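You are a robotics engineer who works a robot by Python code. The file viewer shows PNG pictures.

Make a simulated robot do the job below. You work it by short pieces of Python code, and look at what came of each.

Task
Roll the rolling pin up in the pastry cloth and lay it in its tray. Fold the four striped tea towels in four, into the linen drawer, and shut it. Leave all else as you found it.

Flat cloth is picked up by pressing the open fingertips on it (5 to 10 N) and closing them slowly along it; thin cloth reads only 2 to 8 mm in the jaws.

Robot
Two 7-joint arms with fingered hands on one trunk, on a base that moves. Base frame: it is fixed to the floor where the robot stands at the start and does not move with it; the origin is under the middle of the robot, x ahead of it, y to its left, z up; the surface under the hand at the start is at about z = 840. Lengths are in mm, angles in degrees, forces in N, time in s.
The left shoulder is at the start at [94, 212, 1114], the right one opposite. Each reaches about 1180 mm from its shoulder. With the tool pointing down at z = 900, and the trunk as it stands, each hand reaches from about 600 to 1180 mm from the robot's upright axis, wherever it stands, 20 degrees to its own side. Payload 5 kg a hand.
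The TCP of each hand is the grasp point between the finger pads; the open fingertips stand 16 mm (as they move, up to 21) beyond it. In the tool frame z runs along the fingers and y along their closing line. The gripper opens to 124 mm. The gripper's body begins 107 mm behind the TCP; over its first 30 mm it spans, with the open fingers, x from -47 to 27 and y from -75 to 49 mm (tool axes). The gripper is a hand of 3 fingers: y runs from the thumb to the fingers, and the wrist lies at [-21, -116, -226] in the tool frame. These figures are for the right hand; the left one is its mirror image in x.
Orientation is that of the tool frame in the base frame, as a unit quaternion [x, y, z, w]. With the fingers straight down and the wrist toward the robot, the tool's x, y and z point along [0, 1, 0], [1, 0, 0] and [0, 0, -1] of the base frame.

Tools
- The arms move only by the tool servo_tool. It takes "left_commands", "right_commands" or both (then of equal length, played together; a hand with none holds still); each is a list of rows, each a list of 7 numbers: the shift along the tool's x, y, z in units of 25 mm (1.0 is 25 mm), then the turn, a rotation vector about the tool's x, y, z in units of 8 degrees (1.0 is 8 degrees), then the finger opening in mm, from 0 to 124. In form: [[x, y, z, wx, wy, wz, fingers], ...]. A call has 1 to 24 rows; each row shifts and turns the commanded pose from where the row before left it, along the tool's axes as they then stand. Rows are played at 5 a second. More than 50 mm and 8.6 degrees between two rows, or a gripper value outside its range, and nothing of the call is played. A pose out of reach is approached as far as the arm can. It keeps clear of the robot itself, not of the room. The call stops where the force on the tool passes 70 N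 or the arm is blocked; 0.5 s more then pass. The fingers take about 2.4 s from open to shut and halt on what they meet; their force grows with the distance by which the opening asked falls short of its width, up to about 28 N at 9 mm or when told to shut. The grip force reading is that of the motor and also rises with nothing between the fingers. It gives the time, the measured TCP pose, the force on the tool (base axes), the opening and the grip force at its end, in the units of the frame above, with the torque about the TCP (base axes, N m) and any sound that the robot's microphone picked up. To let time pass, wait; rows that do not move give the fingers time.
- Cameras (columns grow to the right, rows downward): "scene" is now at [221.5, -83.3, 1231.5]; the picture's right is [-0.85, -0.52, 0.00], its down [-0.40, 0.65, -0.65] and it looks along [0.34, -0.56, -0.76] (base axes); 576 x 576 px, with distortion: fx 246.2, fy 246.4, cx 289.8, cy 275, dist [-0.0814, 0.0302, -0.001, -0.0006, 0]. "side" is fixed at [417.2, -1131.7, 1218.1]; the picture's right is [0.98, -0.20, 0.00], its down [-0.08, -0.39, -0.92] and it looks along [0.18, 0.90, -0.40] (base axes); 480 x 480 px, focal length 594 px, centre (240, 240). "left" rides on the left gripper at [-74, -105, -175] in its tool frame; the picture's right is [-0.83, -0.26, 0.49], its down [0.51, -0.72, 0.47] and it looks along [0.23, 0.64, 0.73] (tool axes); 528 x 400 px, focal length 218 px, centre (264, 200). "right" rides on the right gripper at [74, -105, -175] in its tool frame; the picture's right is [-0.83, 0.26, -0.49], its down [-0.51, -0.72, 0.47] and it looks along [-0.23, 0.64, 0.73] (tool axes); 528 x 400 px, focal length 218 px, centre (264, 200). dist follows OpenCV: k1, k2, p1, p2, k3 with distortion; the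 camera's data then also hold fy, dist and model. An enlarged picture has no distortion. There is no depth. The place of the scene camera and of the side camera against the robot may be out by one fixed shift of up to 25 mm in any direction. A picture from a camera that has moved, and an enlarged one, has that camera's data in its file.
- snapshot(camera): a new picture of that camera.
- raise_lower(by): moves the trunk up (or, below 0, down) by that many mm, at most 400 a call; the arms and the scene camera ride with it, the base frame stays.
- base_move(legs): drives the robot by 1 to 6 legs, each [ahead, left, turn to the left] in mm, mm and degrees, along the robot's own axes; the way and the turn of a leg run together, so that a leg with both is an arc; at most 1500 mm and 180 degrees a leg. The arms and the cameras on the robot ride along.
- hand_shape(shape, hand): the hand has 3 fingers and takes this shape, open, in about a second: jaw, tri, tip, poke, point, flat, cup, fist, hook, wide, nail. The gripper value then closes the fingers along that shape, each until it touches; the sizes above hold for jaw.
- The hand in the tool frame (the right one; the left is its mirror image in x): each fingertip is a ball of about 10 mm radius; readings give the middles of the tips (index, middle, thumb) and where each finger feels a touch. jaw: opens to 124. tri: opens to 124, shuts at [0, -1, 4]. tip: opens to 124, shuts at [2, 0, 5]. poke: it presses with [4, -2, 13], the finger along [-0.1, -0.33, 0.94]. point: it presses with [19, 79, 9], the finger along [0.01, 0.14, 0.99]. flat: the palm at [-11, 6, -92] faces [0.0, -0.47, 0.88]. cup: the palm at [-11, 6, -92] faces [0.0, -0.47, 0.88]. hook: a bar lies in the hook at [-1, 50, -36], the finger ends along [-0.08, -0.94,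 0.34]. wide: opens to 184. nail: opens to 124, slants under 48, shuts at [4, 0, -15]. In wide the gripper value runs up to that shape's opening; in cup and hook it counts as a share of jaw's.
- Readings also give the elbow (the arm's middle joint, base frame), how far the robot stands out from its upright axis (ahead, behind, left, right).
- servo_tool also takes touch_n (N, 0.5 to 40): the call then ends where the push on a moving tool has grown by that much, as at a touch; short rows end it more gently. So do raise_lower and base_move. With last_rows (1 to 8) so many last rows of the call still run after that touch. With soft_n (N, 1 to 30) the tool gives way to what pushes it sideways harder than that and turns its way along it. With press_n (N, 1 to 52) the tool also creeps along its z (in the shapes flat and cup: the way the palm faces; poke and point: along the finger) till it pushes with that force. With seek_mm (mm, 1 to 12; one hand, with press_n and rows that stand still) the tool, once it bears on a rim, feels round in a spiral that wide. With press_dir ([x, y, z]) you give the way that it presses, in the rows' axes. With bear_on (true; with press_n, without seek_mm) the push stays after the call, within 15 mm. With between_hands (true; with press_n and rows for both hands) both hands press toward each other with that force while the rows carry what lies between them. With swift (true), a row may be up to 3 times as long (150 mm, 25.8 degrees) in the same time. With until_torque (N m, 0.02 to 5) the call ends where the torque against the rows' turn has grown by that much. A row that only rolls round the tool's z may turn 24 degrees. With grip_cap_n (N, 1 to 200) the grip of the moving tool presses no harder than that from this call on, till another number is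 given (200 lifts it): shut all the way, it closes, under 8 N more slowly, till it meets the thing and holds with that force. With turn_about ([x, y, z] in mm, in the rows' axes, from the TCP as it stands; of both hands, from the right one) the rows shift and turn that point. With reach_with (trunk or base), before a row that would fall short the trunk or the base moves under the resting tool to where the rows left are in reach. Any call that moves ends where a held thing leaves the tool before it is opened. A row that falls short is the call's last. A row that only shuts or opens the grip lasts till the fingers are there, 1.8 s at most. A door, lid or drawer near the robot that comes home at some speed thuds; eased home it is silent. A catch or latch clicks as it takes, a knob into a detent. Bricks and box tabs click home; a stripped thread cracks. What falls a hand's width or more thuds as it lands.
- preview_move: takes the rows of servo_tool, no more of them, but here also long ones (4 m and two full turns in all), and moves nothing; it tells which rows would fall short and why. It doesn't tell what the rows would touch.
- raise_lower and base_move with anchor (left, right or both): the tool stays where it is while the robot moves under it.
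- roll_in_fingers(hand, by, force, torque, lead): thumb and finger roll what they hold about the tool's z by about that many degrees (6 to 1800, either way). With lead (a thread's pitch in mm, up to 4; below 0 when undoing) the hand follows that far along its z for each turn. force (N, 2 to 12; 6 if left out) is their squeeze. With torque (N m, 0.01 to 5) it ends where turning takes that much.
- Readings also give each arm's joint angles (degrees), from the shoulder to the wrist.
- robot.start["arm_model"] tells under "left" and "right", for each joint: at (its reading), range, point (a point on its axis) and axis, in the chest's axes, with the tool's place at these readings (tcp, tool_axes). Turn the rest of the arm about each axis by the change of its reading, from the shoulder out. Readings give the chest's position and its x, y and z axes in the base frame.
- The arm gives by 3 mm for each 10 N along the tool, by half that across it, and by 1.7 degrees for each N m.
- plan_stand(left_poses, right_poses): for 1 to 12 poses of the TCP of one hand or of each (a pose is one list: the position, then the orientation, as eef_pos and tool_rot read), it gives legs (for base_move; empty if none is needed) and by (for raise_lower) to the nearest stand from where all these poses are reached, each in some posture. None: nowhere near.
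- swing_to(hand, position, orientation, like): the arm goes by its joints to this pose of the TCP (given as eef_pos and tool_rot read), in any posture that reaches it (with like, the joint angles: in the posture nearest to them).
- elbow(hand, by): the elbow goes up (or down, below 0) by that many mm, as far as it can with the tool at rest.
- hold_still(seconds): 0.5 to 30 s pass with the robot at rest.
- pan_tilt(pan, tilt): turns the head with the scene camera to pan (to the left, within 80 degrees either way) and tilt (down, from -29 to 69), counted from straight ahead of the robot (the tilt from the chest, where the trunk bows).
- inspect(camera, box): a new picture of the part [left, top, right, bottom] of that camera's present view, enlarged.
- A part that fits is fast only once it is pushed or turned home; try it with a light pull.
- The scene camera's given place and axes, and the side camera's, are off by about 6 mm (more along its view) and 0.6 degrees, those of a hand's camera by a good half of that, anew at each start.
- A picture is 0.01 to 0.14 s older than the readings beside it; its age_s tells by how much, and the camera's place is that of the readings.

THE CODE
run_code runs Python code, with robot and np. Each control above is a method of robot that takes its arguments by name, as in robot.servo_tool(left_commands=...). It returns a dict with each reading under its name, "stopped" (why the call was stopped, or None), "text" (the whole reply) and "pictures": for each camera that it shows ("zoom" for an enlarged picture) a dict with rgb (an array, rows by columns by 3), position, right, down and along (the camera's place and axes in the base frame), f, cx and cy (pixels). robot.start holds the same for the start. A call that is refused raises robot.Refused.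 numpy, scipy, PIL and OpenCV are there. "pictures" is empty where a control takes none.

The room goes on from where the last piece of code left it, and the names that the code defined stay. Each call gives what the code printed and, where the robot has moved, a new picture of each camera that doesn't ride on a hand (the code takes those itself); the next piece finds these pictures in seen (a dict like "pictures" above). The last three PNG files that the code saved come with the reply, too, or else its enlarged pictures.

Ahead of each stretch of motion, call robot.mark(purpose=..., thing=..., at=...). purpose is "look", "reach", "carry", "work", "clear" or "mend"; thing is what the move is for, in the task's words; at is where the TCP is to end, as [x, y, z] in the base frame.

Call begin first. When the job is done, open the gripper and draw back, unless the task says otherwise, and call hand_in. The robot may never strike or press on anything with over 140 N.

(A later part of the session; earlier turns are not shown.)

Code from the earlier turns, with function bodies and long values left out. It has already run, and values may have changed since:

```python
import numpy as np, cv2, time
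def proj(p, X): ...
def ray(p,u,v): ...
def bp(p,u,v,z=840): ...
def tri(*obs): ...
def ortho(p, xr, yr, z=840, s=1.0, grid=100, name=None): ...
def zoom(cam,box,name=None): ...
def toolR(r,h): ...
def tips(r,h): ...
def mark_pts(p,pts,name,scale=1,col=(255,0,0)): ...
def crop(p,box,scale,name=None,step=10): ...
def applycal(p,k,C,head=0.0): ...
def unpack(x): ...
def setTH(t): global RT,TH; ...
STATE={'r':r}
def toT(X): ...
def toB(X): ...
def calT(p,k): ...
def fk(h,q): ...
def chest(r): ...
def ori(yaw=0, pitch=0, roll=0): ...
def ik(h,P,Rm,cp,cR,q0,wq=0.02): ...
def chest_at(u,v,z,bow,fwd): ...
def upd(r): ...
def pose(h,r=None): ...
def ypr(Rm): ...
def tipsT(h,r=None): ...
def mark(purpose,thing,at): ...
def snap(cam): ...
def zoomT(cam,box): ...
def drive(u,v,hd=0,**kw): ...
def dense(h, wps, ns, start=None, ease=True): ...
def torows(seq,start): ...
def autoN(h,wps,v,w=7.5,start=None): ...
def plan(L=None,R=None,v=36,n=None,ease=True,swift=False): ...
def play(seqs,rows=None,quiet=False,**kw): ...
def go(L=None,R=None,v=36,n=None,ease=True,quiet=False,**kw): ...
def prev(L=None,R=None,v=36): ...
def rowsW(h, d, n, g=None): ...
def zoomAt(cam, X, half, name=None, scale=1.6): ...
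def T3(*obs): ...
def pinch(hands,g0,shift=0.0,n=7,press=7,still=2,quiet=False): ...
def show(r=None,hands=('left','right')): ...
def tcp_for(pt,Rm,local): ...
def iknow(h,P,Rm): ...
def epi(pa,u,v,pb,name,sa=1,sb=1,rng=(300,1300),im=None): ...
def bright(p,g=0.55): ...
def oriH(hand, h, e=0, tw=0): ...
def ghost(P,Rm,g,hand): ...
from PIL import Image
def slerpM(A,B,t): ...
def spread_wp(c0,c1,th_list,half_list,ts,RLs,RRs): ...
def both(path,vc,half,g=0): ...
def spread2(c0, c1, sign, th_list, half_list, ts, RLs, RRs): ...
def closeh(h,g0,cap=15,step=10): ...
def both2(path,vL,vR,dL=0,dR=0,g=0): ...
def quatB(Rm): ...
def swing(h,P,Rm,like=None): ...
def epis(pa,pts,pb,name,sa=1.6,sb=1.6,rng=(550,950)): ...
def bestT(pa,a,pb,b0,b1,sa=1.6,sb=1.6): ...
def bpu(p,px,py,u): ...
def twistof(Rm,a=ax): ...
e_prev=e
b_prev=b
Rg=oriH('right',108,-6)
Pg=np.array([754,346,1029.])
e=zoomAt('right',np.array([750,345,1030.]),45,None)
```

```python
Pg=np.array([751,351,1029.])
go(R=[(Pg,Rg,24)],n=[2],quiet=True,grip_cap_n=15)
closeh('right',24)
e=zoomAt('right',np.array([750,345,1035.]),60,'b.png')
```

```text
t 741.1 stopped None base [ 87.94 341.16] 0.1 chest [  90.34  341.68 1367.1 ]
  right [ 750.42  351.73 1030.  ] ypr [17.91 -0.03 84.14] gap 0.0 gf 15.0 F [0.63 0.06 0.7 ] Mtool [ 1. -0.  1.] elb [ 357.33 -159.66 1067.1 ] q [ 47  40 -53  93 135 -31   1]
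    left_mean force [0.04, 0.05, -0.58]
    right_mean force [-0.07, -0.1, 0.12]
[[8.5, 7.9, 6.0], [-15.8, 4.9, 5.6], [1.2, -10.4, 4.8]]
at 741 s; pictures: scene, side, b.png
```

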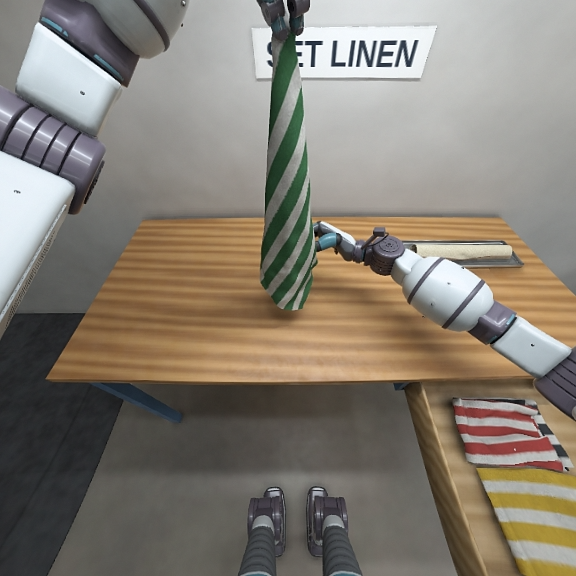

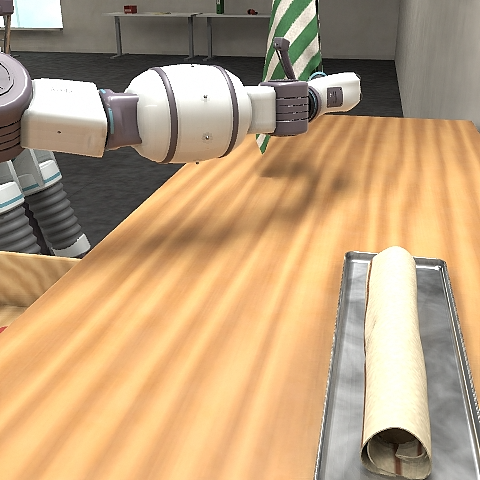

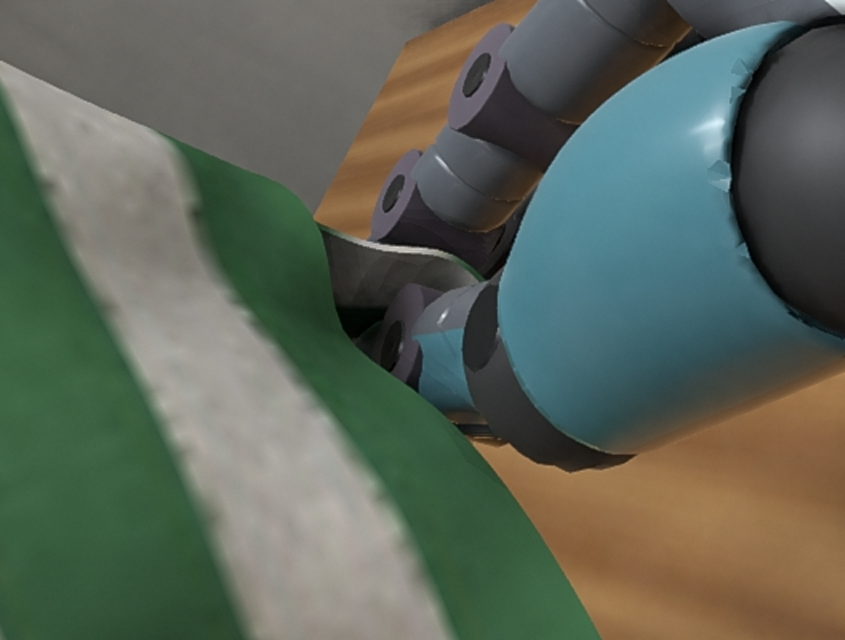

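```python
PL,RL0=pose('left'); PR,RR0=pose('right')
c0=(PL+PR)/2; print(c0,np.linalg.norm(PL-PR))
c1=np.array([715,345,1280.])
RLs=[ori(-130,24,8),ori(-95,24,-5),ori(-62,22,-25),ori(-38,14,-48),ori(-22,6,-66)]
RRs=[ori(18,4,70),ori(22,10,52),ori(32,18,34),ori(50,24,16),ori(72,26,4)]
L,R=spread2(c0,c1,+1,[28,60,92,122,150],[205,195,192,195,200],[0.4,0.8,1,1,1],RLs,RRs)
# let the top hand stay nearer / bottom hand farther at first
L[0][0][0]-=18; R[0][0][0]+=18; L[1][0][0]-=8; R[1][0][0]+=8
for a_,b_ in zip(L,R): print(a_[0],b_[0])
prev(L=L,R=R)
cp,cR=chest(STATE['r'])
for h,W in (('left',L),('right',R)):
    q=np.array(STATE['r'][h+'_joint angles'])
    for P_,R_,g in W:
        q,err,pts=ik(h,P_,R_,cp,cR,q); print(h,np.round(q),round(err,1),np.round(pts[3]),np.round(pts[5]))
```

```text
[ 717.56  357.19 1254.2 ] 453.32197167134984
[ 698.53  448.55 1445.52] [ 734.53  256.07 1083.52]
[ 707.51  516.31 1372.34] [ 723.51  178.56 1177.34]
[ 715.    536.88 1273.3 ] [ 715.    153.12 1286.7 ]
[ 715.    510.37 1176.67] [ 715.    179.63 1383.33]
[ 715.    445.   1106.79] [ 715.    245.   1453.21]
every row is in reach
left [  93.   33.  -44.   80.  137. -104.  -61.] 0.0 [ 524.  794. 1332.] [ 818.  607. 1605.]
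left [ 85.  48. -45.  92. 131. -87. -44.] 0.0 [ 439.  895. 1295.] [ 765.  708. 1529.]
left [ 75.  59. -48.  99. 128. -68. -26.] 0.0 [ 363.  948. 1264.] [ 731.  750. 1411.]
left [ 65.  61. -53. 102. 129. -52. -10.] 0.0 [ 329.  959. 1232.] [ 713.  743. 1280.]
left [ 58.  59. -58. 105. 132. -34.   2.] 0.0 [ 321.  947. 1188.] [ 682.  690. 1167.]
right [ 53.  55. -54. 102. 129. -32.   6.] 0.0 [ 326. -243. 1152.] [ 689.   11. 1132.]
right [ 63.  65. -53. 109. 118. -39.  11.] 0.0 [ 301. -293. 1241.] [ 670.  -49. 1277.]
right [ 74.  68. -50. 112. 112. -48.   8.] 0.0 [ 306. -301. 1289.] [ 652.  -56. 1417.]
right [ 85.  61. -48. 110. 111. -59.  -2.] 0.0 [ 363. -275. 1314.] [ 655.  -20. 1529.]
right [ 92.  49. -46. 103. 115. -68. -16.] 0.0 [ 444. -214. 1336.] [ 688.   41. 1603.]
at 743 s; pictures: scene, side
```

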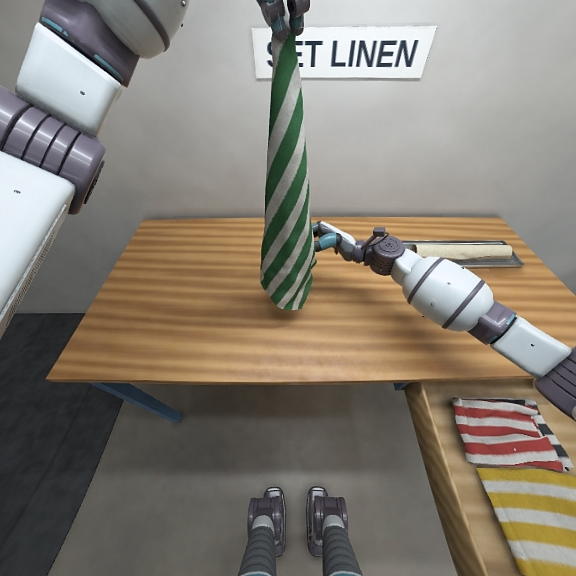

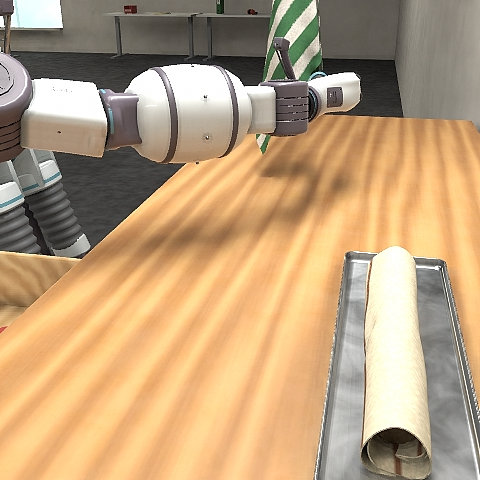

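```python
mark('work','green striped tea towel (open it out between the hands)',R[2][0])
go(L=L[:3],R=R[:3],n=[6,5,6])
a=zoomAt('scene',(715,345,1150),330,'a.png')
b=zoomAt('scene',pose('left')[0]+np.array([0,-50,-30]),110,'b.png')
c=zoomAt('scene',pose('right')[0]+np.array([0,50,-30]),110,'c.png')
```

```text
t 746.7 stopped None base [ 87.94 341.16] 0.1 chest [  91.41  341.72 1366.6 ]
  left [ 714.83  534.67 1272.7 ] ypr [-61.81  22.24 -25.18] gap 0.0 gf 14.9 F [ 0.25 -0.32 -0.4 ] Mtool [-2.  8.  4.] elb [ 363.76  949.   1266.8 ] q [ 75  59 -48  99 128 -68 -26]
  right [ 715.48  153.37 1288.7 ] ypr [32.31 18.01 33.76] gap 0.0 gf 15.5 F [ 0.16  0.62 -0.3 ] Mtool [ 1. -1.  1.] elb [ 309.51 -299.83 1287.9 ] q [ 76  68 -51 112 113 -48   8]
at 748 s; pictures: scene, side, a.png, b.png, c.png
```

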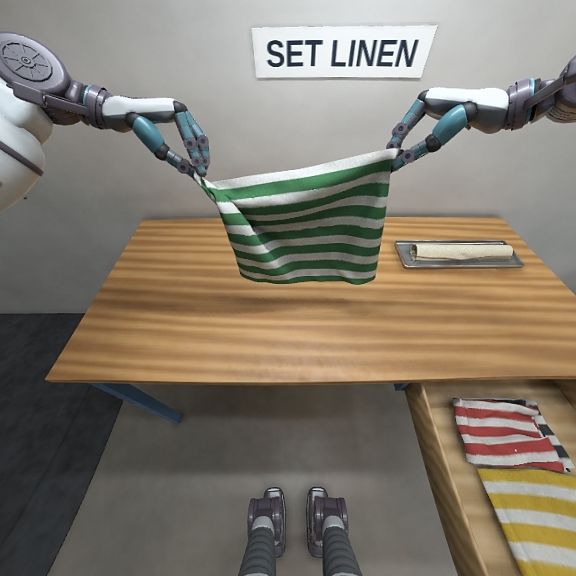

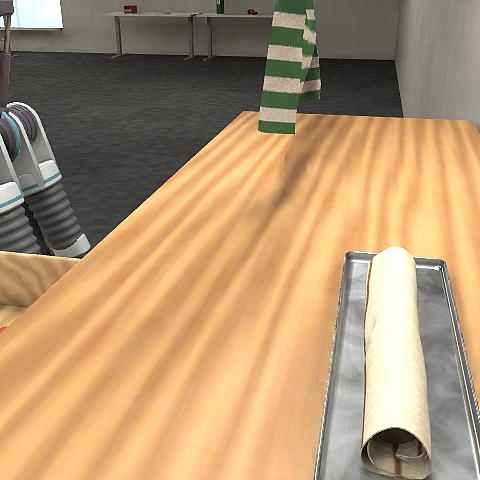

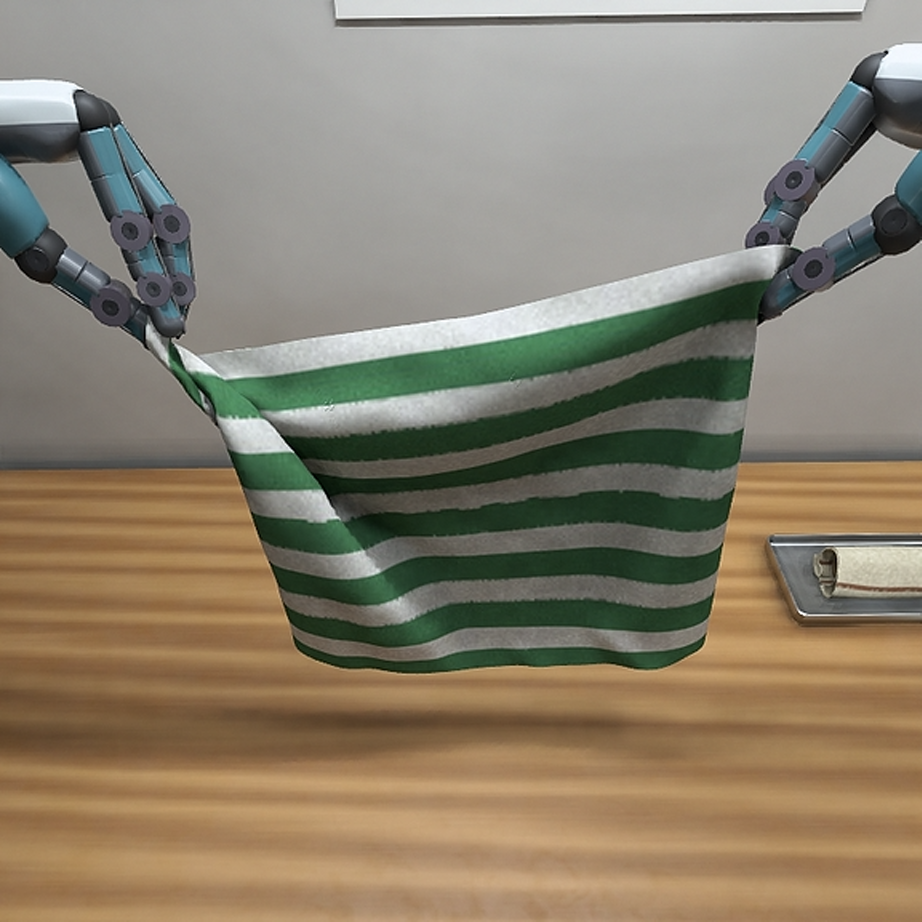

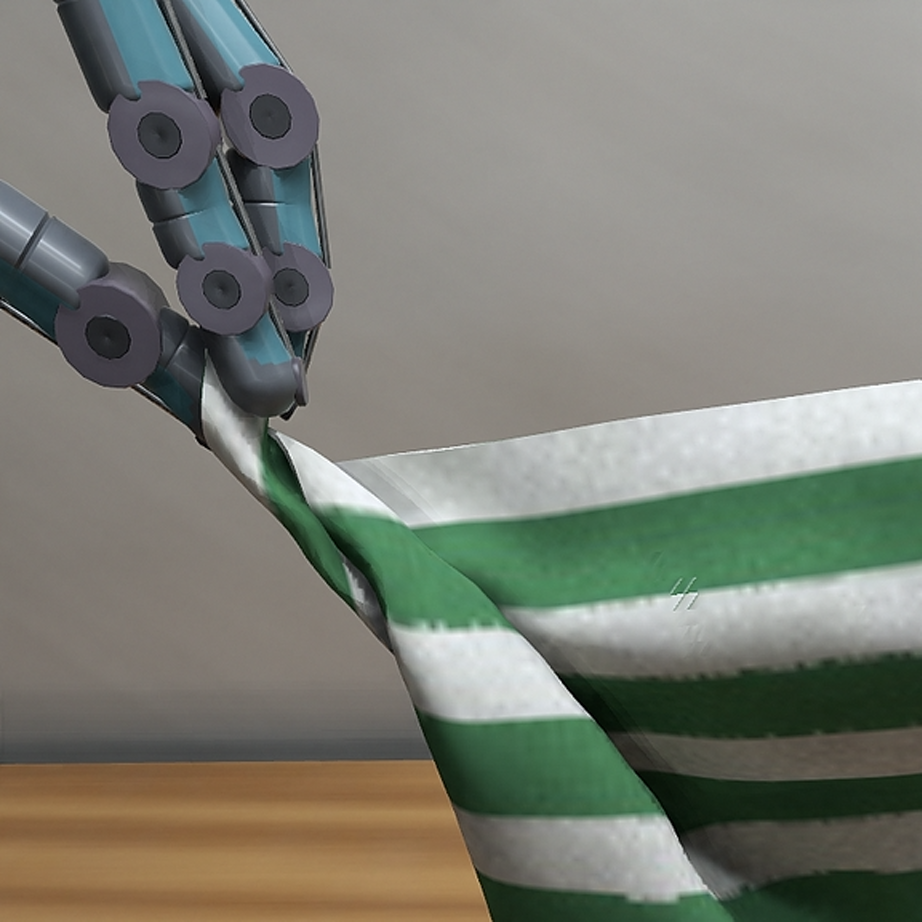

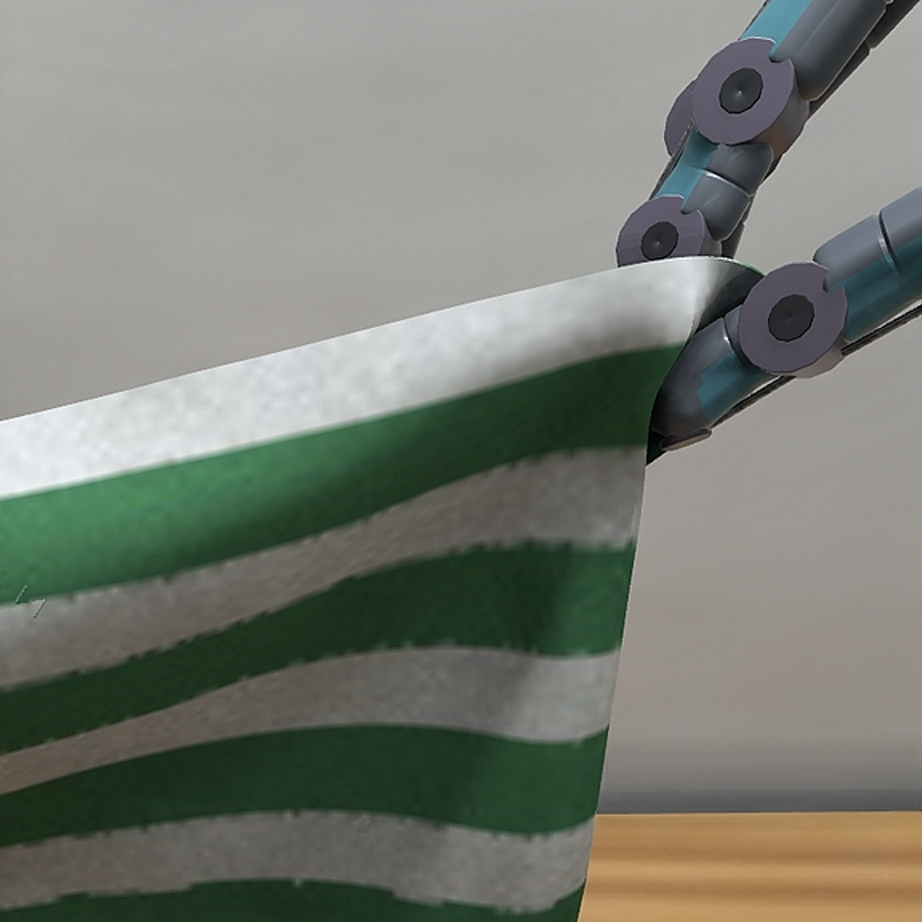

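```python
mark('work','green striped tea towel (hang it from the right hand to unwind the left corner)',(700,320,1480))
L2=L[3:]+[(np.array([712,412,1085.]),ori(-18,4,-72),0)]
R2=R[3:]+[(np.array([708,295,1476.]),ori(88,27,0),0)]
go(L=L2,R=R2,n=[5,5,4],quiet=True)
Rl=oriH('left',-100,-10)
L3=[(np.array([712,414,1085.]),ori(-18,4,-72),22),(np.array([716,450,1080.]),ori(-16,3,-74),36),(np.array([735,540,1050.]),Rl,36)]
R3=[(np.array([706,299,1477.]),ori(90,27,0),0),(np.array([704,310,1479.]),ori(104,27,-2),0),(np.array([700,325,1480.]),ori(130,27,-6),0)]
prev(L=L3,R=R3)
go(L=L3,R=R3,n=[3,3,6])
upd(robot.hold_still(seconds=3.0))
a=zoomAt('scene',(700,345,1150),330,'a.png')
b=zoomAt('side',(700,330,1050),230,'b.png')
e=snap('left'); mark_pts(e,[],'c.png',scale=1.8)
```

```text
every row is in reach
t 754.6 stopped None base [ 88.03 341.2 ] 0.1 chest [  90.69  343.59 1366.4 ]
  left [ 734.07  543.57 1048.4 ] ypr [-10.15   0.05 -80.2 ] gap 36.2 gf 0.1 F [-0.26  0.1   0.6 ] Mtool [ 6. -2. -1.] elb [ 251.1   941.42 1118.  ] q [ 36  57 -38  96 143 -38  -4]
  right [ 701.47  325.45 1480.5 ] ypr [130.19  27.03  -5.82] gap 0.0 gf 15.0 F [ 0.11 -0.5  -1.2 ] Mtool [ 0. -1.  3.] elb [ 561.19  -41.97 1348.3 ] q [  96   24  -44   76  136 -101  -56]
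at 759 s; pictures: scene, side, a.png, b.png, c.png
```

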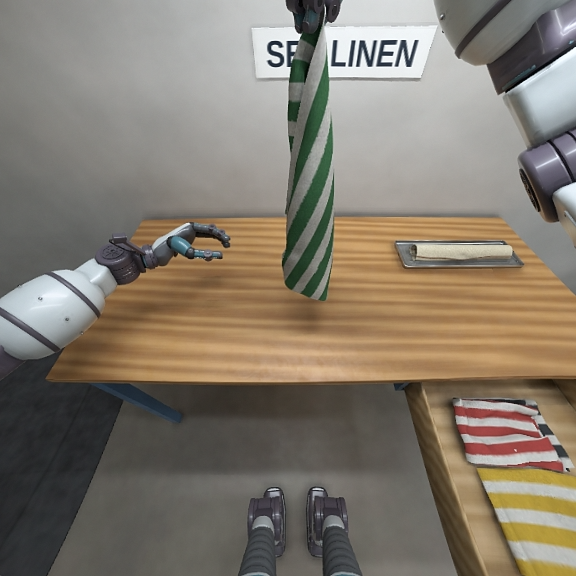

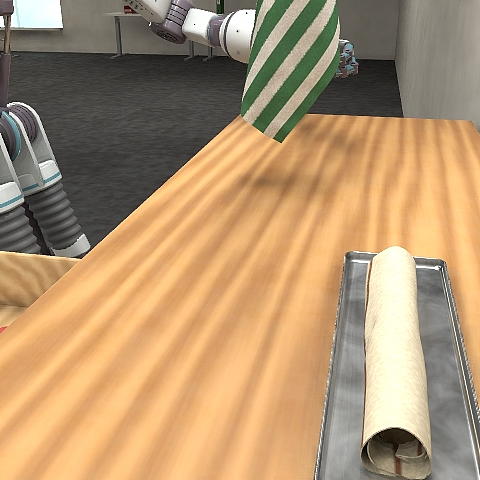

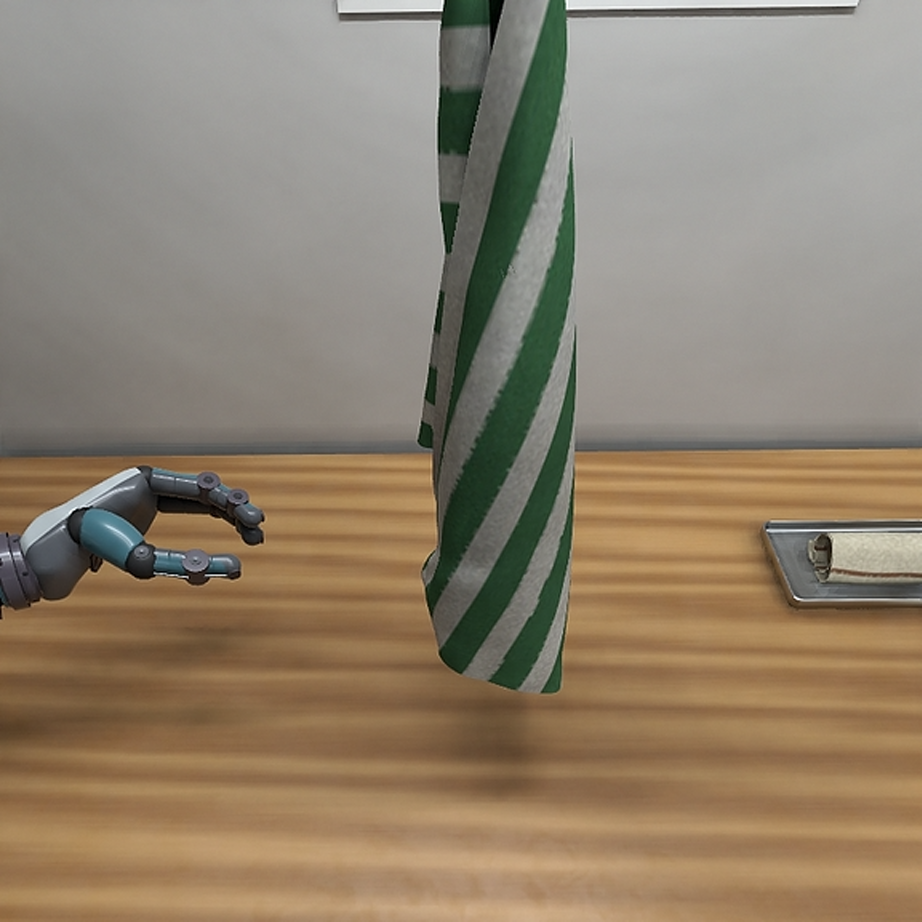

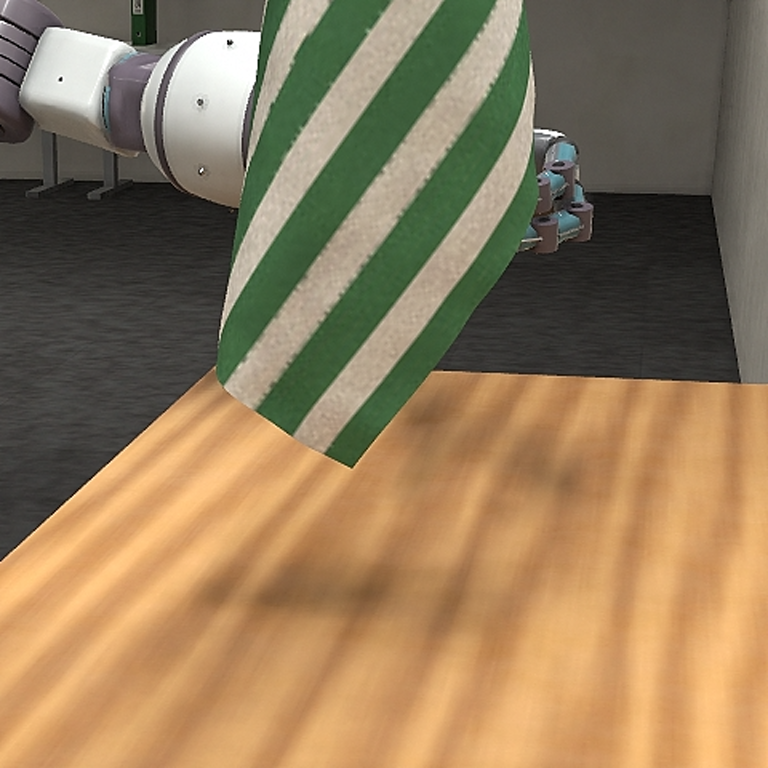

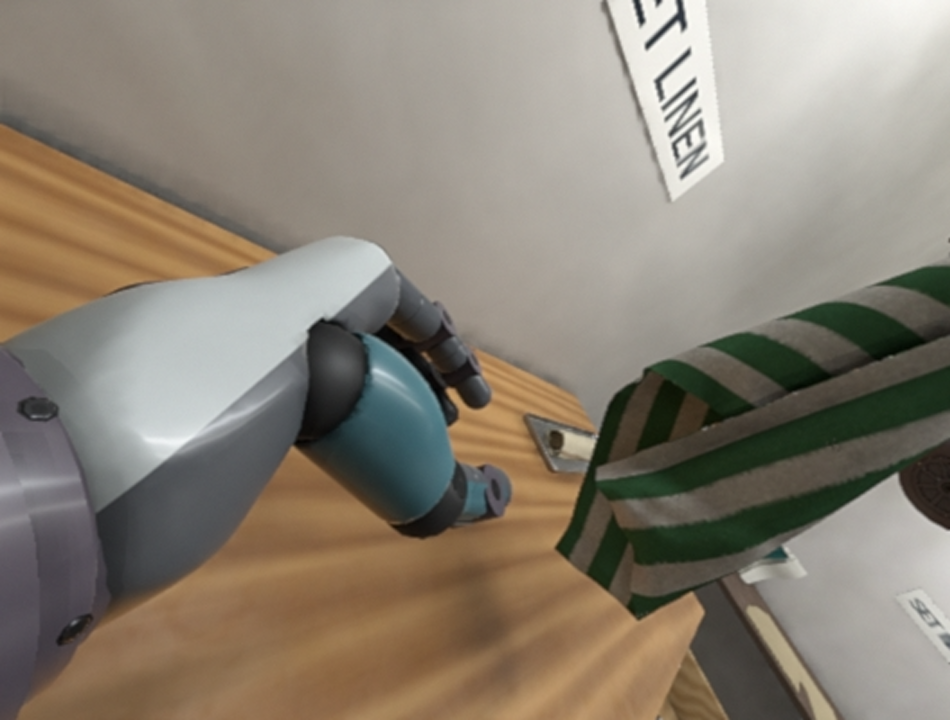

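```python
X0=np.array([700,365,1040.])
e=zoomAt('left',X0,100,None); Image.fromarray(cv2.resize(bright(e,0.7)['rgb'],None,fx=1.6,fy=1.6,interpolation=cv2.INTER_CUBIC)).save('a.png')
a=zoomAt('scene',X0,100,'b.png')
c=zoomAt('scene',pose('right')[0]+np.array([0,0,-50]),90,'c.png')
```

```text
at 759 s; pictures: a.png, b.png, c.png
```

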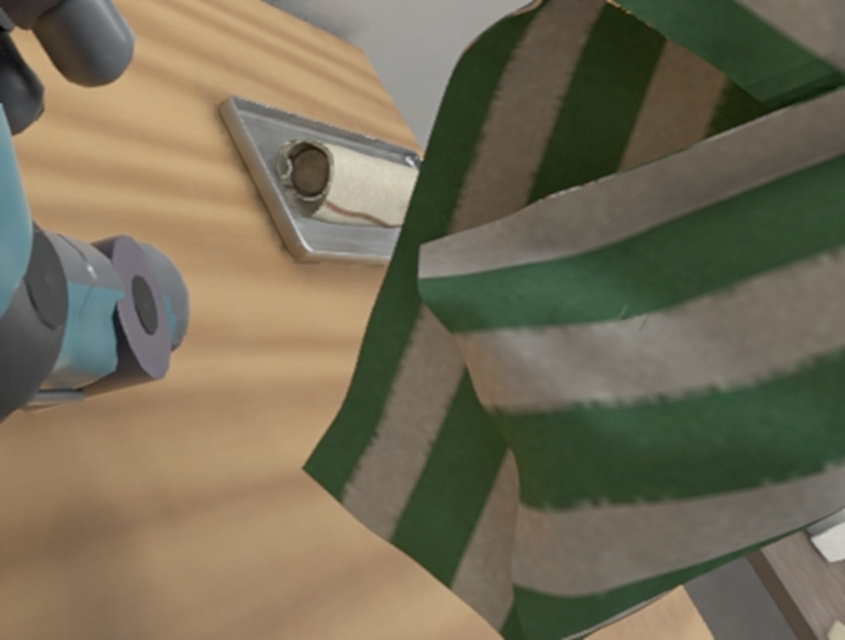

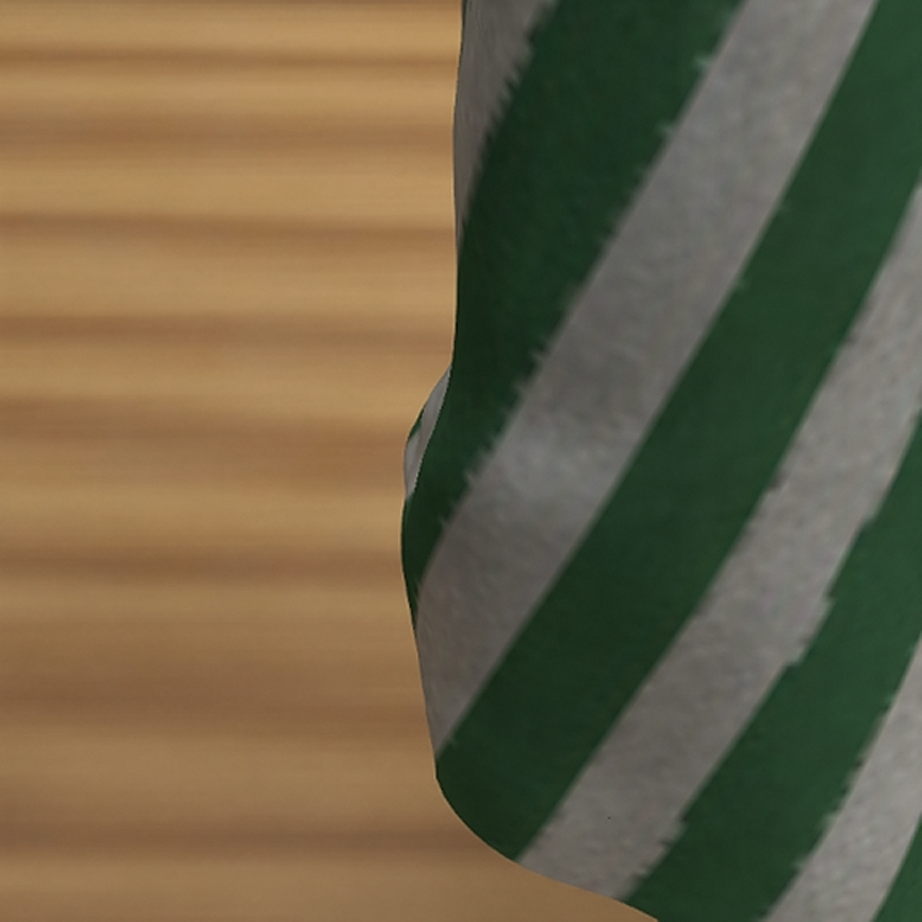

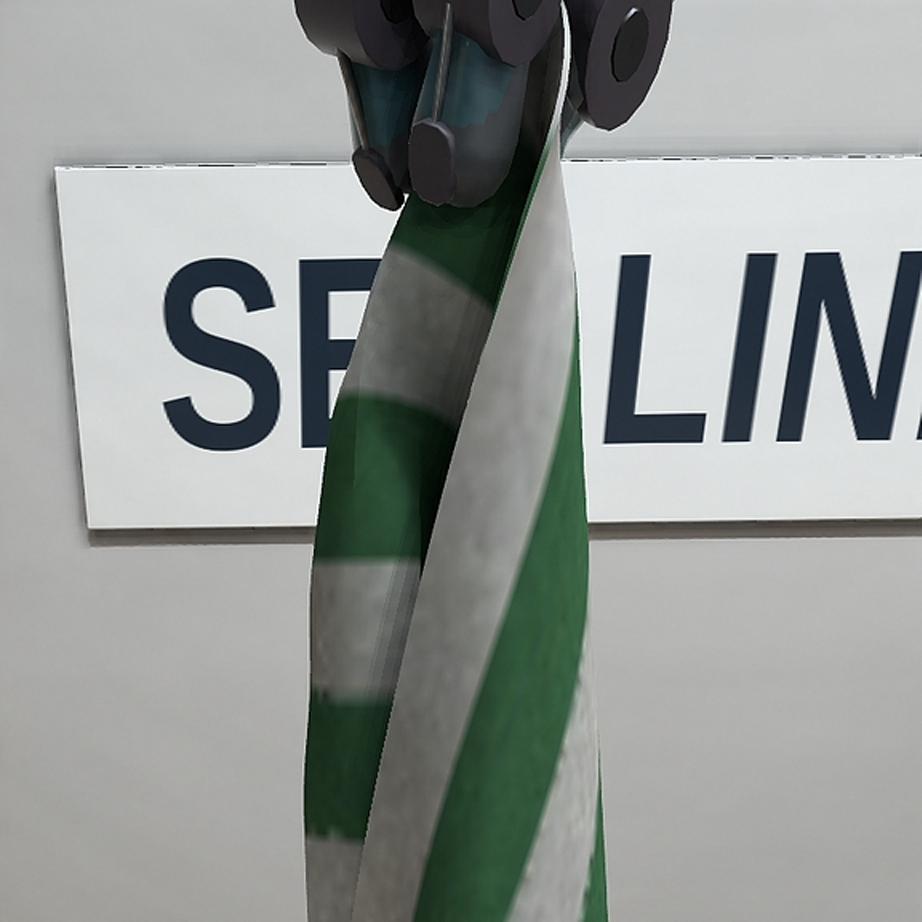

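```python
cp,cR=chest(STATE['r']); qn=np.array(STATE['r']['right_joint angles']); ql=np.array(STATE['r']['left_joint angles'])
aa=np.array([np.sin(np.radians(20)),0,np.cos(np.radians(20))])
print('now',twistof(pose('right')[1],aa))
for P in [(660,340,1480),(620,370,1480),(660,400,1480)]:
  for y in (160,170,180,190):
    for p,rl in ((25,-6),(25,-20),(15,-25),(35,-25)):
        Rm=ori(y,p,rl); q,err,pts=ik('right',np.array(P,float),Rm,cp,cR,qn)
        if err<1 and q[4]<155: print(P,y,p,rl,'twist %.0f swing %.0f'%twistof(Rm,aa),np.round(q),np.round(pts[3]))
for P in [(640,390,1040),(620,420,1040)]:
  for h in (-120,-135,-150,-165):
    q,err,pts=ik('left',np.array(P,float),oriH('left',h,-8),cp,cR,ql); print(P,h,np.round(q),round(err,1),np.round(pts[3]),np.round(pts[5]))
```

```text
now (np.float64(133.59576027520635), np.float64(30.18471598897781))
(660, 340, 1480) 160 25 -20 twist 160 swing 25 [  94.   18.  -40.   76.  142. -112.  -71.] [ 574.    6. 1334.]
(660, 340, 1480) 160 15 -25 twist 159 swing 16 [  96.   20.  -39.   81.  135. -110.  -76.] [ 569.  -11. 1344.]
(660, 340, 1480) 160 35 -25 twist 158 swing 35 [  90.   18.  -36.   77.  146. -106.  -69.] [ 568.   -1. 1297.]
(660, 340, 1480) 170 25 -20 twist 170 swing 25 [ 102.   20.  -55.   71.  153. -115.  -83.] [ 571.   -3. 1390.]
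(660, 340, 1480) 170 15 -25 twist 169 swing 16 [  99.   19.  -45.   76.  142. -115.  -84.] [ 572.   -2. 1369.]
(660, 340, 1480) 170 35 -25 twist 168 swing 35 [  91.   14.  -37.   71.  149. -114.  -71.] [ 578.   34. 1308.]
(620, 370, 1480) 160 25 -6 twist 163 swing 28 [  97.   14.  -45.   76.  146. -115.  -61.] [ 582.   42. 1355.]
(620, 370, 1480) 160 25 -20 twist 160 swing 25 [  93.   17.  -40.   83.  142. -106.  -67.] [ 573.    9. 1324.]
(620, 370, 1480) 160 15 -25 twist 159 swing 16 [  95.   19.  -40.   88.  136. -105.  -72.] [ 570.   -6. 1336.]
(620, 370, 1480) 160 35 -25 twist 158 swing 35 [  88.   18.  -37.   84.  145. -100.  -66.] [ 566.    1. 1284.]
(620, 370, 1480) 170 25 -20 twist 170 swing 25 [  94.   13.  -40.   78.  145. -114.  -70.] [ 581.   42. 1330.]
(620, 370, 1480) 170 15 -25 twist 169 swing 16 [  95.   16.  -39.   83.  139. -113.  -77.] [ 578.   24. 1340.]
(620, 370, 1480) 170 35 -25 twist 168 swing 35 [  89.   14.  -37.   79.  149. -108.  -69.] [ 576.   36. 1293.]
(620, 370, 1480) 180 15 -25 twist 179 swing 16 [ 102.   17.  -51.   79.  148. -115.  -88.] [ 575.   13. 1387.]
(660, 400, 1480) 160 25 -6 twist 163 swing 28 [ 105.   12.  -57.   66.  150. -115.  -72.] [ 583.   57. 1409.]
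(660, 400, 1480) 160 25 -20 twist 160 swing 25 [  96.   13.  -42.   74.  139. -109.  -71.] [ 583.   46. 1342.]
(660, 400, 1480) 160 15 -25 twist 159 swing 16 [  97.   15.  -42.   79.  133. -107.  -76.] [ 579.   27. 1353.]
(660, 400, 1480) 160 35 -25 twist 158 swing 35 [  91.   14.  -38.   75.  143. -103.  -70.] [ 578.   37. 1303.]
(660, 400, 1480) 170 25 -20 twist 170 swing 25 [  99.   12.  -48.   68.  146. -115.  -79.] [ 585.   60. 1371.]
(660, 400, 1480) 170 15 -25 twist 169 swing 16 [  98.   11.  -41.   74.  136. -115.  -81.] [ 585.   58. 1359.]
(660, 400, 1480) 170 35 -25 twist 168 swing 35 [  92.    9.  -39.   69.  147. -112.  -73.] [ 585.   73. 1316.]
(660, 400, 1480) 180 15 -25 twist 179 swing 16 [ 108.   15.  -62.   69.  151. -115.  -98.] [ 575.   33. 1437.]
(640, 390, 1040) -120 [ 40.  49. -47. 102. 137. -44.  -1.] 0.0 [ 292.  899. 1085.] [ 653.  644. 1050.]
(640, 390, 1040) -135 [ 47.  44. -50.  93. 138. -62.  -3.] 0.0 [ 342.  864. 1081.] [ 718.  632. 1050.]
(640, 390, 1040) -150 [ 54.  37. -53.  83. 138. -79.  -5.] 0.0 [ 394.  821. 1084.] [ 778.  603. 1050.]
(640, 390, 1040) -165 [ 59.  31. -56.  73. 137. -95.  -8.] 0.0 [ 441.  771. 1092.] [ 829.  560. 1050.]
(620, 420, 1040) -120 [ 37.  53. -45. 105. 139. -45.  -3.] 0.0 [ 267.  919. 1095.] [ 633.  674. 1050.]
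(620, 420, 1040) -135 [ 45.  47. -48.  95. 139. -63.  -4.] 0.0 [ 318.  887. 1088.] [ 698.  662. 1050.]
(620, 420, 1040) -150 [ 51.  41. -52.  86. 139. -80.  -6.] 0.0 [ 371.  846. 1087.] [ 758.  633. 1050.]
(620, 420, 1040) -165 [ 57.  34. -55.  77. 138. -95.  -8.] 0.0 [ 420.  800. 1092.] [ 809.  590. 1050.]
at 759 s; pictures: none, as the robot has not moved
```

```python
RL0=pose('left')[1]; RR0=pose('right')[1]
Rt=ori(170,22,-22); Rl=oriH('left',-130,-8)
R=[(np.array([672,345,1480.]),slerpM(RR0,Rt,0.5),0),(np.array([645,360,1480.]),Rt,0)]
L=[(np.array([732,530,1046.]),slerpM(RL0,Rl,0.5),44),(np.array([722,510,1044.]),Rl,50)]
prev(L=L,R=R)
mark('reach','first corner of the green striped tea towel again',(650,400,1040))
go(L=L,R=R,n=[6,6])
upd(robot.hold_still(seconds=3.0))
X0=np.array([640,390,1040.])
a=zoomAt('scene',X0,110,'b.png')
e=zoomAt('left',X0,90,None); Image.fromarray(cv2.resize(bright(e,0.7)['rgb'],None,fx=1.6,fy=1.6,interpolation=cv2.INTER_CUBIC)).save('a.png')
b=zoomAt('side',X0,140,'c.png')
```

```text
every row is in reach
t 761.9 stopped None base [ 87.94 341.16] 0.1 chest [  90.43  340.74 1366.1 ]
  left [ 722.65  508.49 1046.  ] ypr [-39.76  -0.29 -81.94] gap 49.8 gf 0.1 F [-0.14 -0.17  0.5 ] Mtool [-5. -1.  3.] elb [ 354.    872.08 1098.9 ] q [ 50  45 -44  78 140 -73  -6]
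  right [ 644.04  361.51 1480.3 ] ypr [169.79  22.02 -21.89] gap 0.0 gf 15.1 F [ 0.03 -0.31 -0.2 ] Mtool [-0. -1.  1.] elb [ 578.13   28.4  1346.3 ] q [  96   15  -42   76  144 -115  -76]
at 765 s; pictures: scene, side, b.png, a.png, c.png
```

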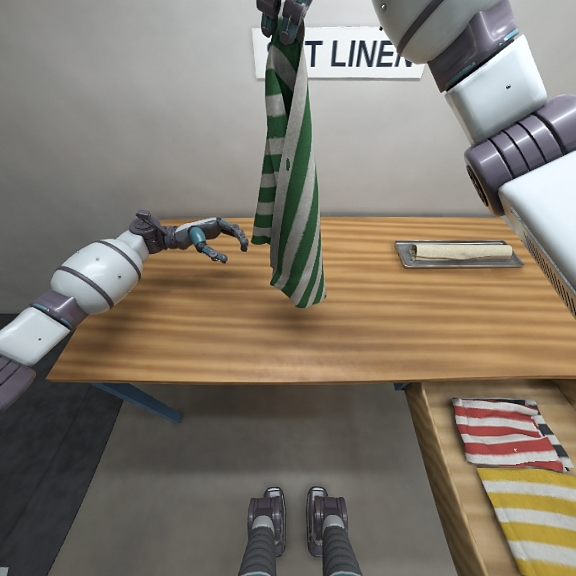

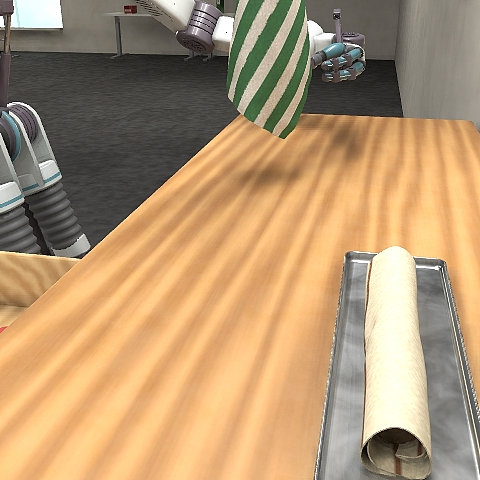

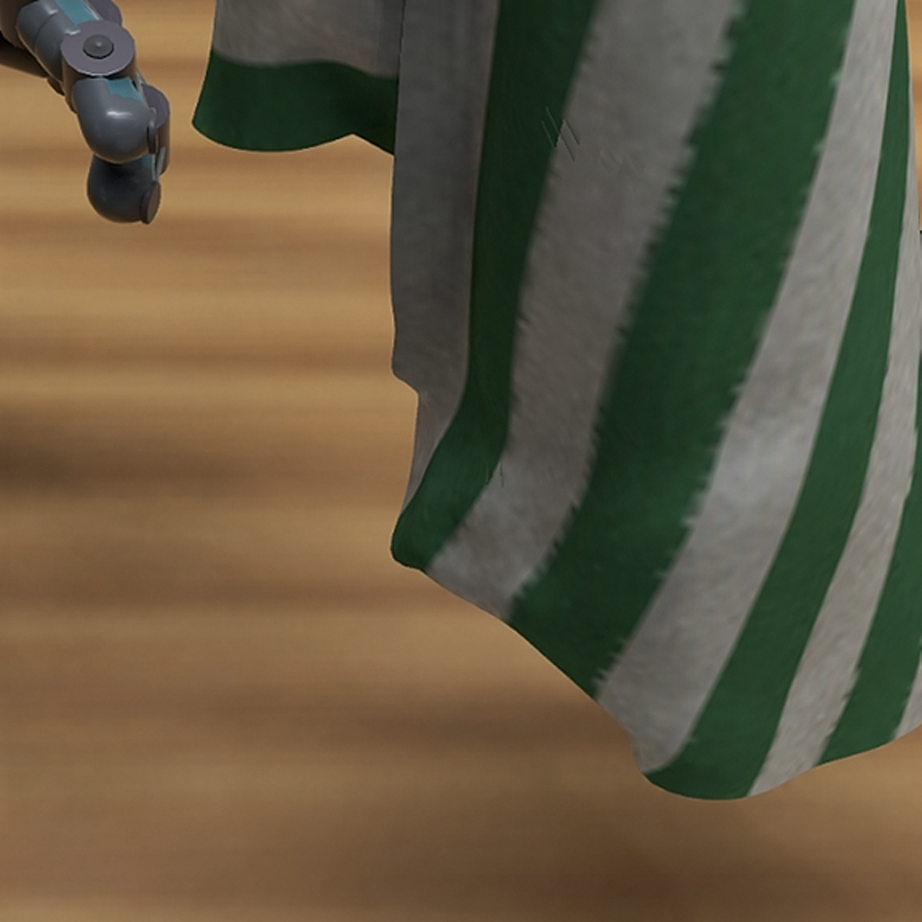

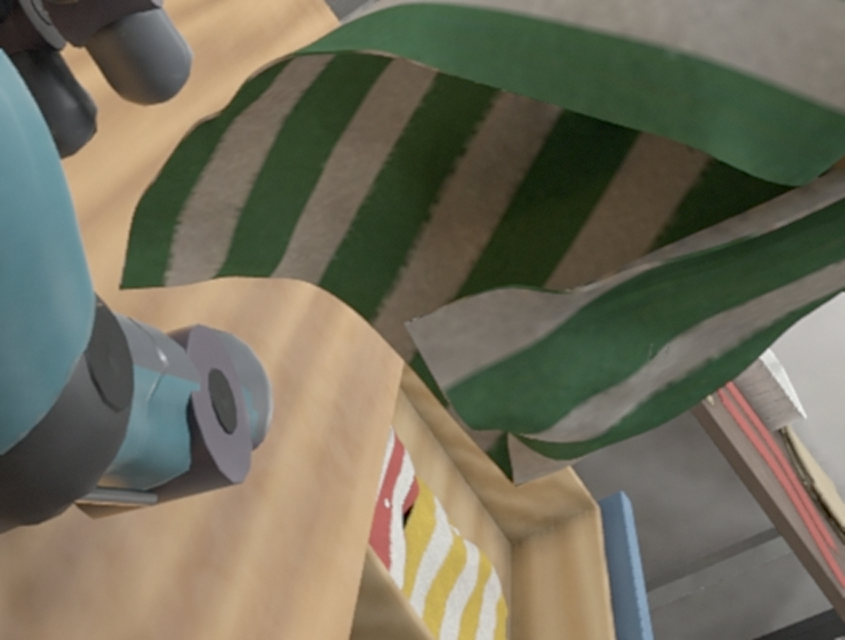

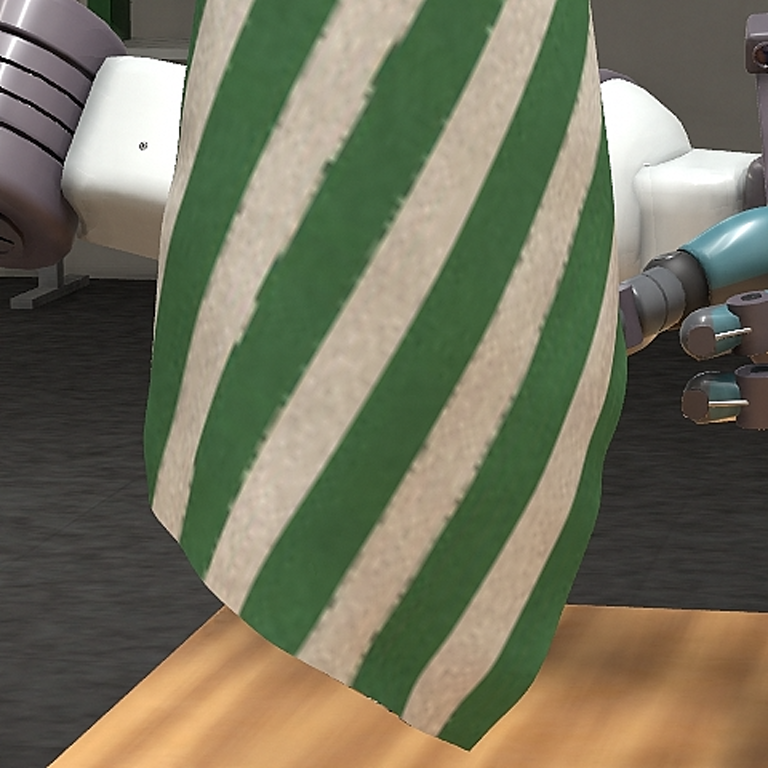

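```python
for nm,pl_,ps in [('g/w2',(520,436),(428,568)),('bend',(468,427),(397,552)),('kink',(565,292),(417,392)),('kink2',(590,286),(393,372)),('w2/g2',(508,433),(508,620)),('gcorner',(800,186),(193,122))]:
    print(nm,T3((e,1.6,*pl_),(a,1.6,*ps)))
print(e['position'])
def along(p,px,py,ds):
    d=ray(p,px/1.6,py/1.6); d=d/np.linalg.norm(d); return [p['position']+d*t for t in ds]
for nm,pt in (('tip',(408,322)),('w/g',(445,390)),('edge',(500,289))):
    for X in along(e,*pt,[290,305,320,335,350]): print(nm,np.round(X),np.round(proj(a,X)*1.6))
```

```text
g/w2 (array([ 603.06,  396.64, 1045.6 ]), array([0.3, 0.3]))
bend (array([ 614.79,  404.67, 1037.37]), array([0.1, 0.1]))
kink (array([ 630.27,  397.48, 1078.2 ]), array([1.6, 1.6]))
kink2 (array([ 630.22,  402.33, 1085.3 ]), array([1.8, 1.8]))
w2/g2 (array([ 595.78,  378.05, 1036.61]), array([0.6, 0.6]))
gcorner (array([ 645.35,  441.95, 1143.04]), array([1.2, 1.2]))
[ 745.73  700.8  1142.4 ]
tip [ 659.  439. 1053.] [259. 369.]
tip [ 654.  425. 1048.] [316. 396.]
tip [ 650.  412. 1044.] [373. 422.]
tip [ 645.  398. 1039.] [429. 448.]
tip [ 641.  385. 1034.] [485. 474.]
w/g [ 643.  445. 1053.] [229. 420.]
w/g [ 637.  432. 1048.] [285. 450.]
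w/g [ 632.  419. 1043.] [341. 479.]
w/g [ 627.  405. 1039.] [397. 508.]
w/g [ 622.  392. 1034.] [453. 538.]
edge [ 653.  434. 1075.] [267. 323.]
edge [ 649.  421. 1071.] [326. 348.]
edge [ 644.  407. 1068.] [385. 373.]
edge [ 639.  393. 1064.] [444. 397.]
edge [ 634.  379. 1061.] [504. 422.]
at 765 s; pictures: none, as the robot has not moved
```

```python
curveL=np.array([(122,287),(128,240),(135,205),(165,165),(200,122),(235,95),(255,75),(280,62),(310,53),(370,53),(430,68),(500,91),(560,107),(640,132),(710,155),(760,180),(800,186)],float)
curveS=np.array([(470,750),(505,715),(535,680),(560,620),(585,555),(597,520),(601,470),(612,430),(622,400),(626,370),(620,320),(615,250)],float)
def matchcurve(pa,pt,pb,cur):
    best=None
    for i in range(len(cur)-1):
        for t in np.linspace(0,1,15):
            q=cur[i]+(cur[i+1]-cur[i])*t
            X,er=T3((pa,1.6,*pt),(pb,1.6,*q))
            err=np.linalg.norm(proj(pa,X)*1.6-np.array(pt))
            if best is None or err<best[0]: best=(round(err,1),np.round(X),np.round(q))
    return best
for pt in curveL[:11]: print(pt,matchcurve(e,pt,b,curveS))
H=pose('right')[0]
# distance constraint along the green long edge (x along the edge, 320 across)
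for pt in curveL[8:]:
    print(pt,[ (np.round(X).tolist(),round(np.linalg.norm(X-H))) for X in along(e,*pt,[260,290,320])])
```

```text
[122. 287.] (np.float64(0.5), array([ 714.,  512., 1036.]), array([625., 359.]))
[128. 240.] (np.float64(0.2), array([695., 310., 936.]), array([495., 725.]))
[135. 205.] (np.float64(0.1), array([705., 311., 948.]), array([524., 692.]))
[165. 165.] (np.float64(0.1), array([708., 283., 955.]), array([524., 692.]))
[200. 122.] (np.float64(0.1), array([ 721.,  375., 1014.]), array([601., 474.]))
[235.  95.] (np.float64(0.1), array([ 725.,  411., 1041.]), array([624., 383.]))
[255.  75.] (np.float64(0.2), array([708., 153., 966.]), array([470., 750.]))
[280.  62.] (np.float64(0.1), array([ 725.,  403., 1055.]), array([623., 349.]))
[310.  53.] (np.float64(0.2), array([ 722.,  408., 1064.]), array([620., 320.]))
[370.  53.] (np.float64(0.2), array([ 717.,  437., 1084.]), array([615., 255.]))
[430.  68.] (np.float64(28.4), array([ 711.,  440., 1089.]), array([615., 250.]))
[310.  53.] [([726.0, 450.0, 1075.0], 422), ([724.0, 421.0, 1068.0], 423), ([721.0, 393.0, 1060.0], 427)]
[370.  53.] [([718.0, 448.0, 1086.0], 409), ([715.0, 419.0, 1080.0], 410), ([712.0, 390.0, 1073.0], 413)]
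[430.  68.] [([708.0, 448.0, 1095.0], 399), ([704.0, 419.0, 1090.0], 398), ([699.0, 390.0, 1084.0], 400)]
[500.  91.] [([696.0, 449.0, 1104.0], 388), ([690.0, 419.0, 1100.0], 386), ([684.0, 390.0, 1096.0], 387)]
[560. 107.] [([686.0, 449.0, 1113.0], 379), ([679.0, 420.0, 1110.0], 376), ([672.0, 391.0, 1106.0], 375)]
[640. 132.] [([674.0, 452.0, 1123.0], 369), ([665.0, 423.0, 1121.0], 364), ([657.0, 394.0, 1119.0], 362)]
[710. 155.] [([663.0, 454.0, 1132.0], 360), ([654.0, 426.0, 1131.0], 355), ([644.0, 398.0, 1130.0], 352)]
[760. 180.] [([655.0, 457.0, 1137.0], 356), ([645.0, 429.0, 1136.0], 350), ([634.0, 401.0, 1136.0], 346)]
[800. 186.] [([651.0, 459.0, 1142.0], 351), ([640.0, 431.0, 1142.0], 344), ([629.0, 403.0, 1142.0], 340)]
at 765 s; pictures: none, as the robot has not moved
```

```python
g=50
wp=[((695,455,1050),-114,6),((666,392,1055),-113,14),((646,370,1056),-124,15),((630,369,1056),-136,15)]
L=[]
for p_,h_,e_ in wp:
    R_=oriH('left',h_,e_); P_=tcp_for(p_,R_,(0,g/2+10,4)); L.append((P_,R_,g))
    print(np.round(P_),np.round(ghost(P_,R_,g,'left')).tolist(),np.round(P_+R_@np.array([-8,62,-48])),np.round(P_+R_@np.array([-8,50,-105])))
prev(L=L)
```

```text
[ 665.  473. 1050.] [[695.0, 455.0, 1058.0], [694.0, 453.0, 1034.0], [631.0, 484.0, 1050.0], [663.0, 469.0, 1050.0]] [ 741.  492. 1053.] [ 753.  549. 1047.]
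[ 635.  409. 1054.] [[666.0, 393.0, 1063.0], [664.0, 388.0, 1040.0], [602.0, 420.0, 1055.0], [634.0, 406.0, 1055.0]] [ 711.  430. 1050.] [ 722.  485. 1036.]
[ 619.  393. 1055.] [[647.0, 371.0, 1064.0], [643.0, 366.0, 1041.0], [589.0, 410.0, 1056.0], [617.0, 390.0, 1056.0]] [ 698.  398. 1050.] [ 718.  451. 1036.]
[ 608.  397. 1055.] [[631.0, 370.0, 1064.0], [626.0, 365.0, 1041.0], [582.0, 420.0, 1056.0], [606.0, 394.0, 1056.0]] [ 686.  386. 1050.] [ 718.  433. 1036.]
every row is in reach
at 765 s; pictures: scene, side
```

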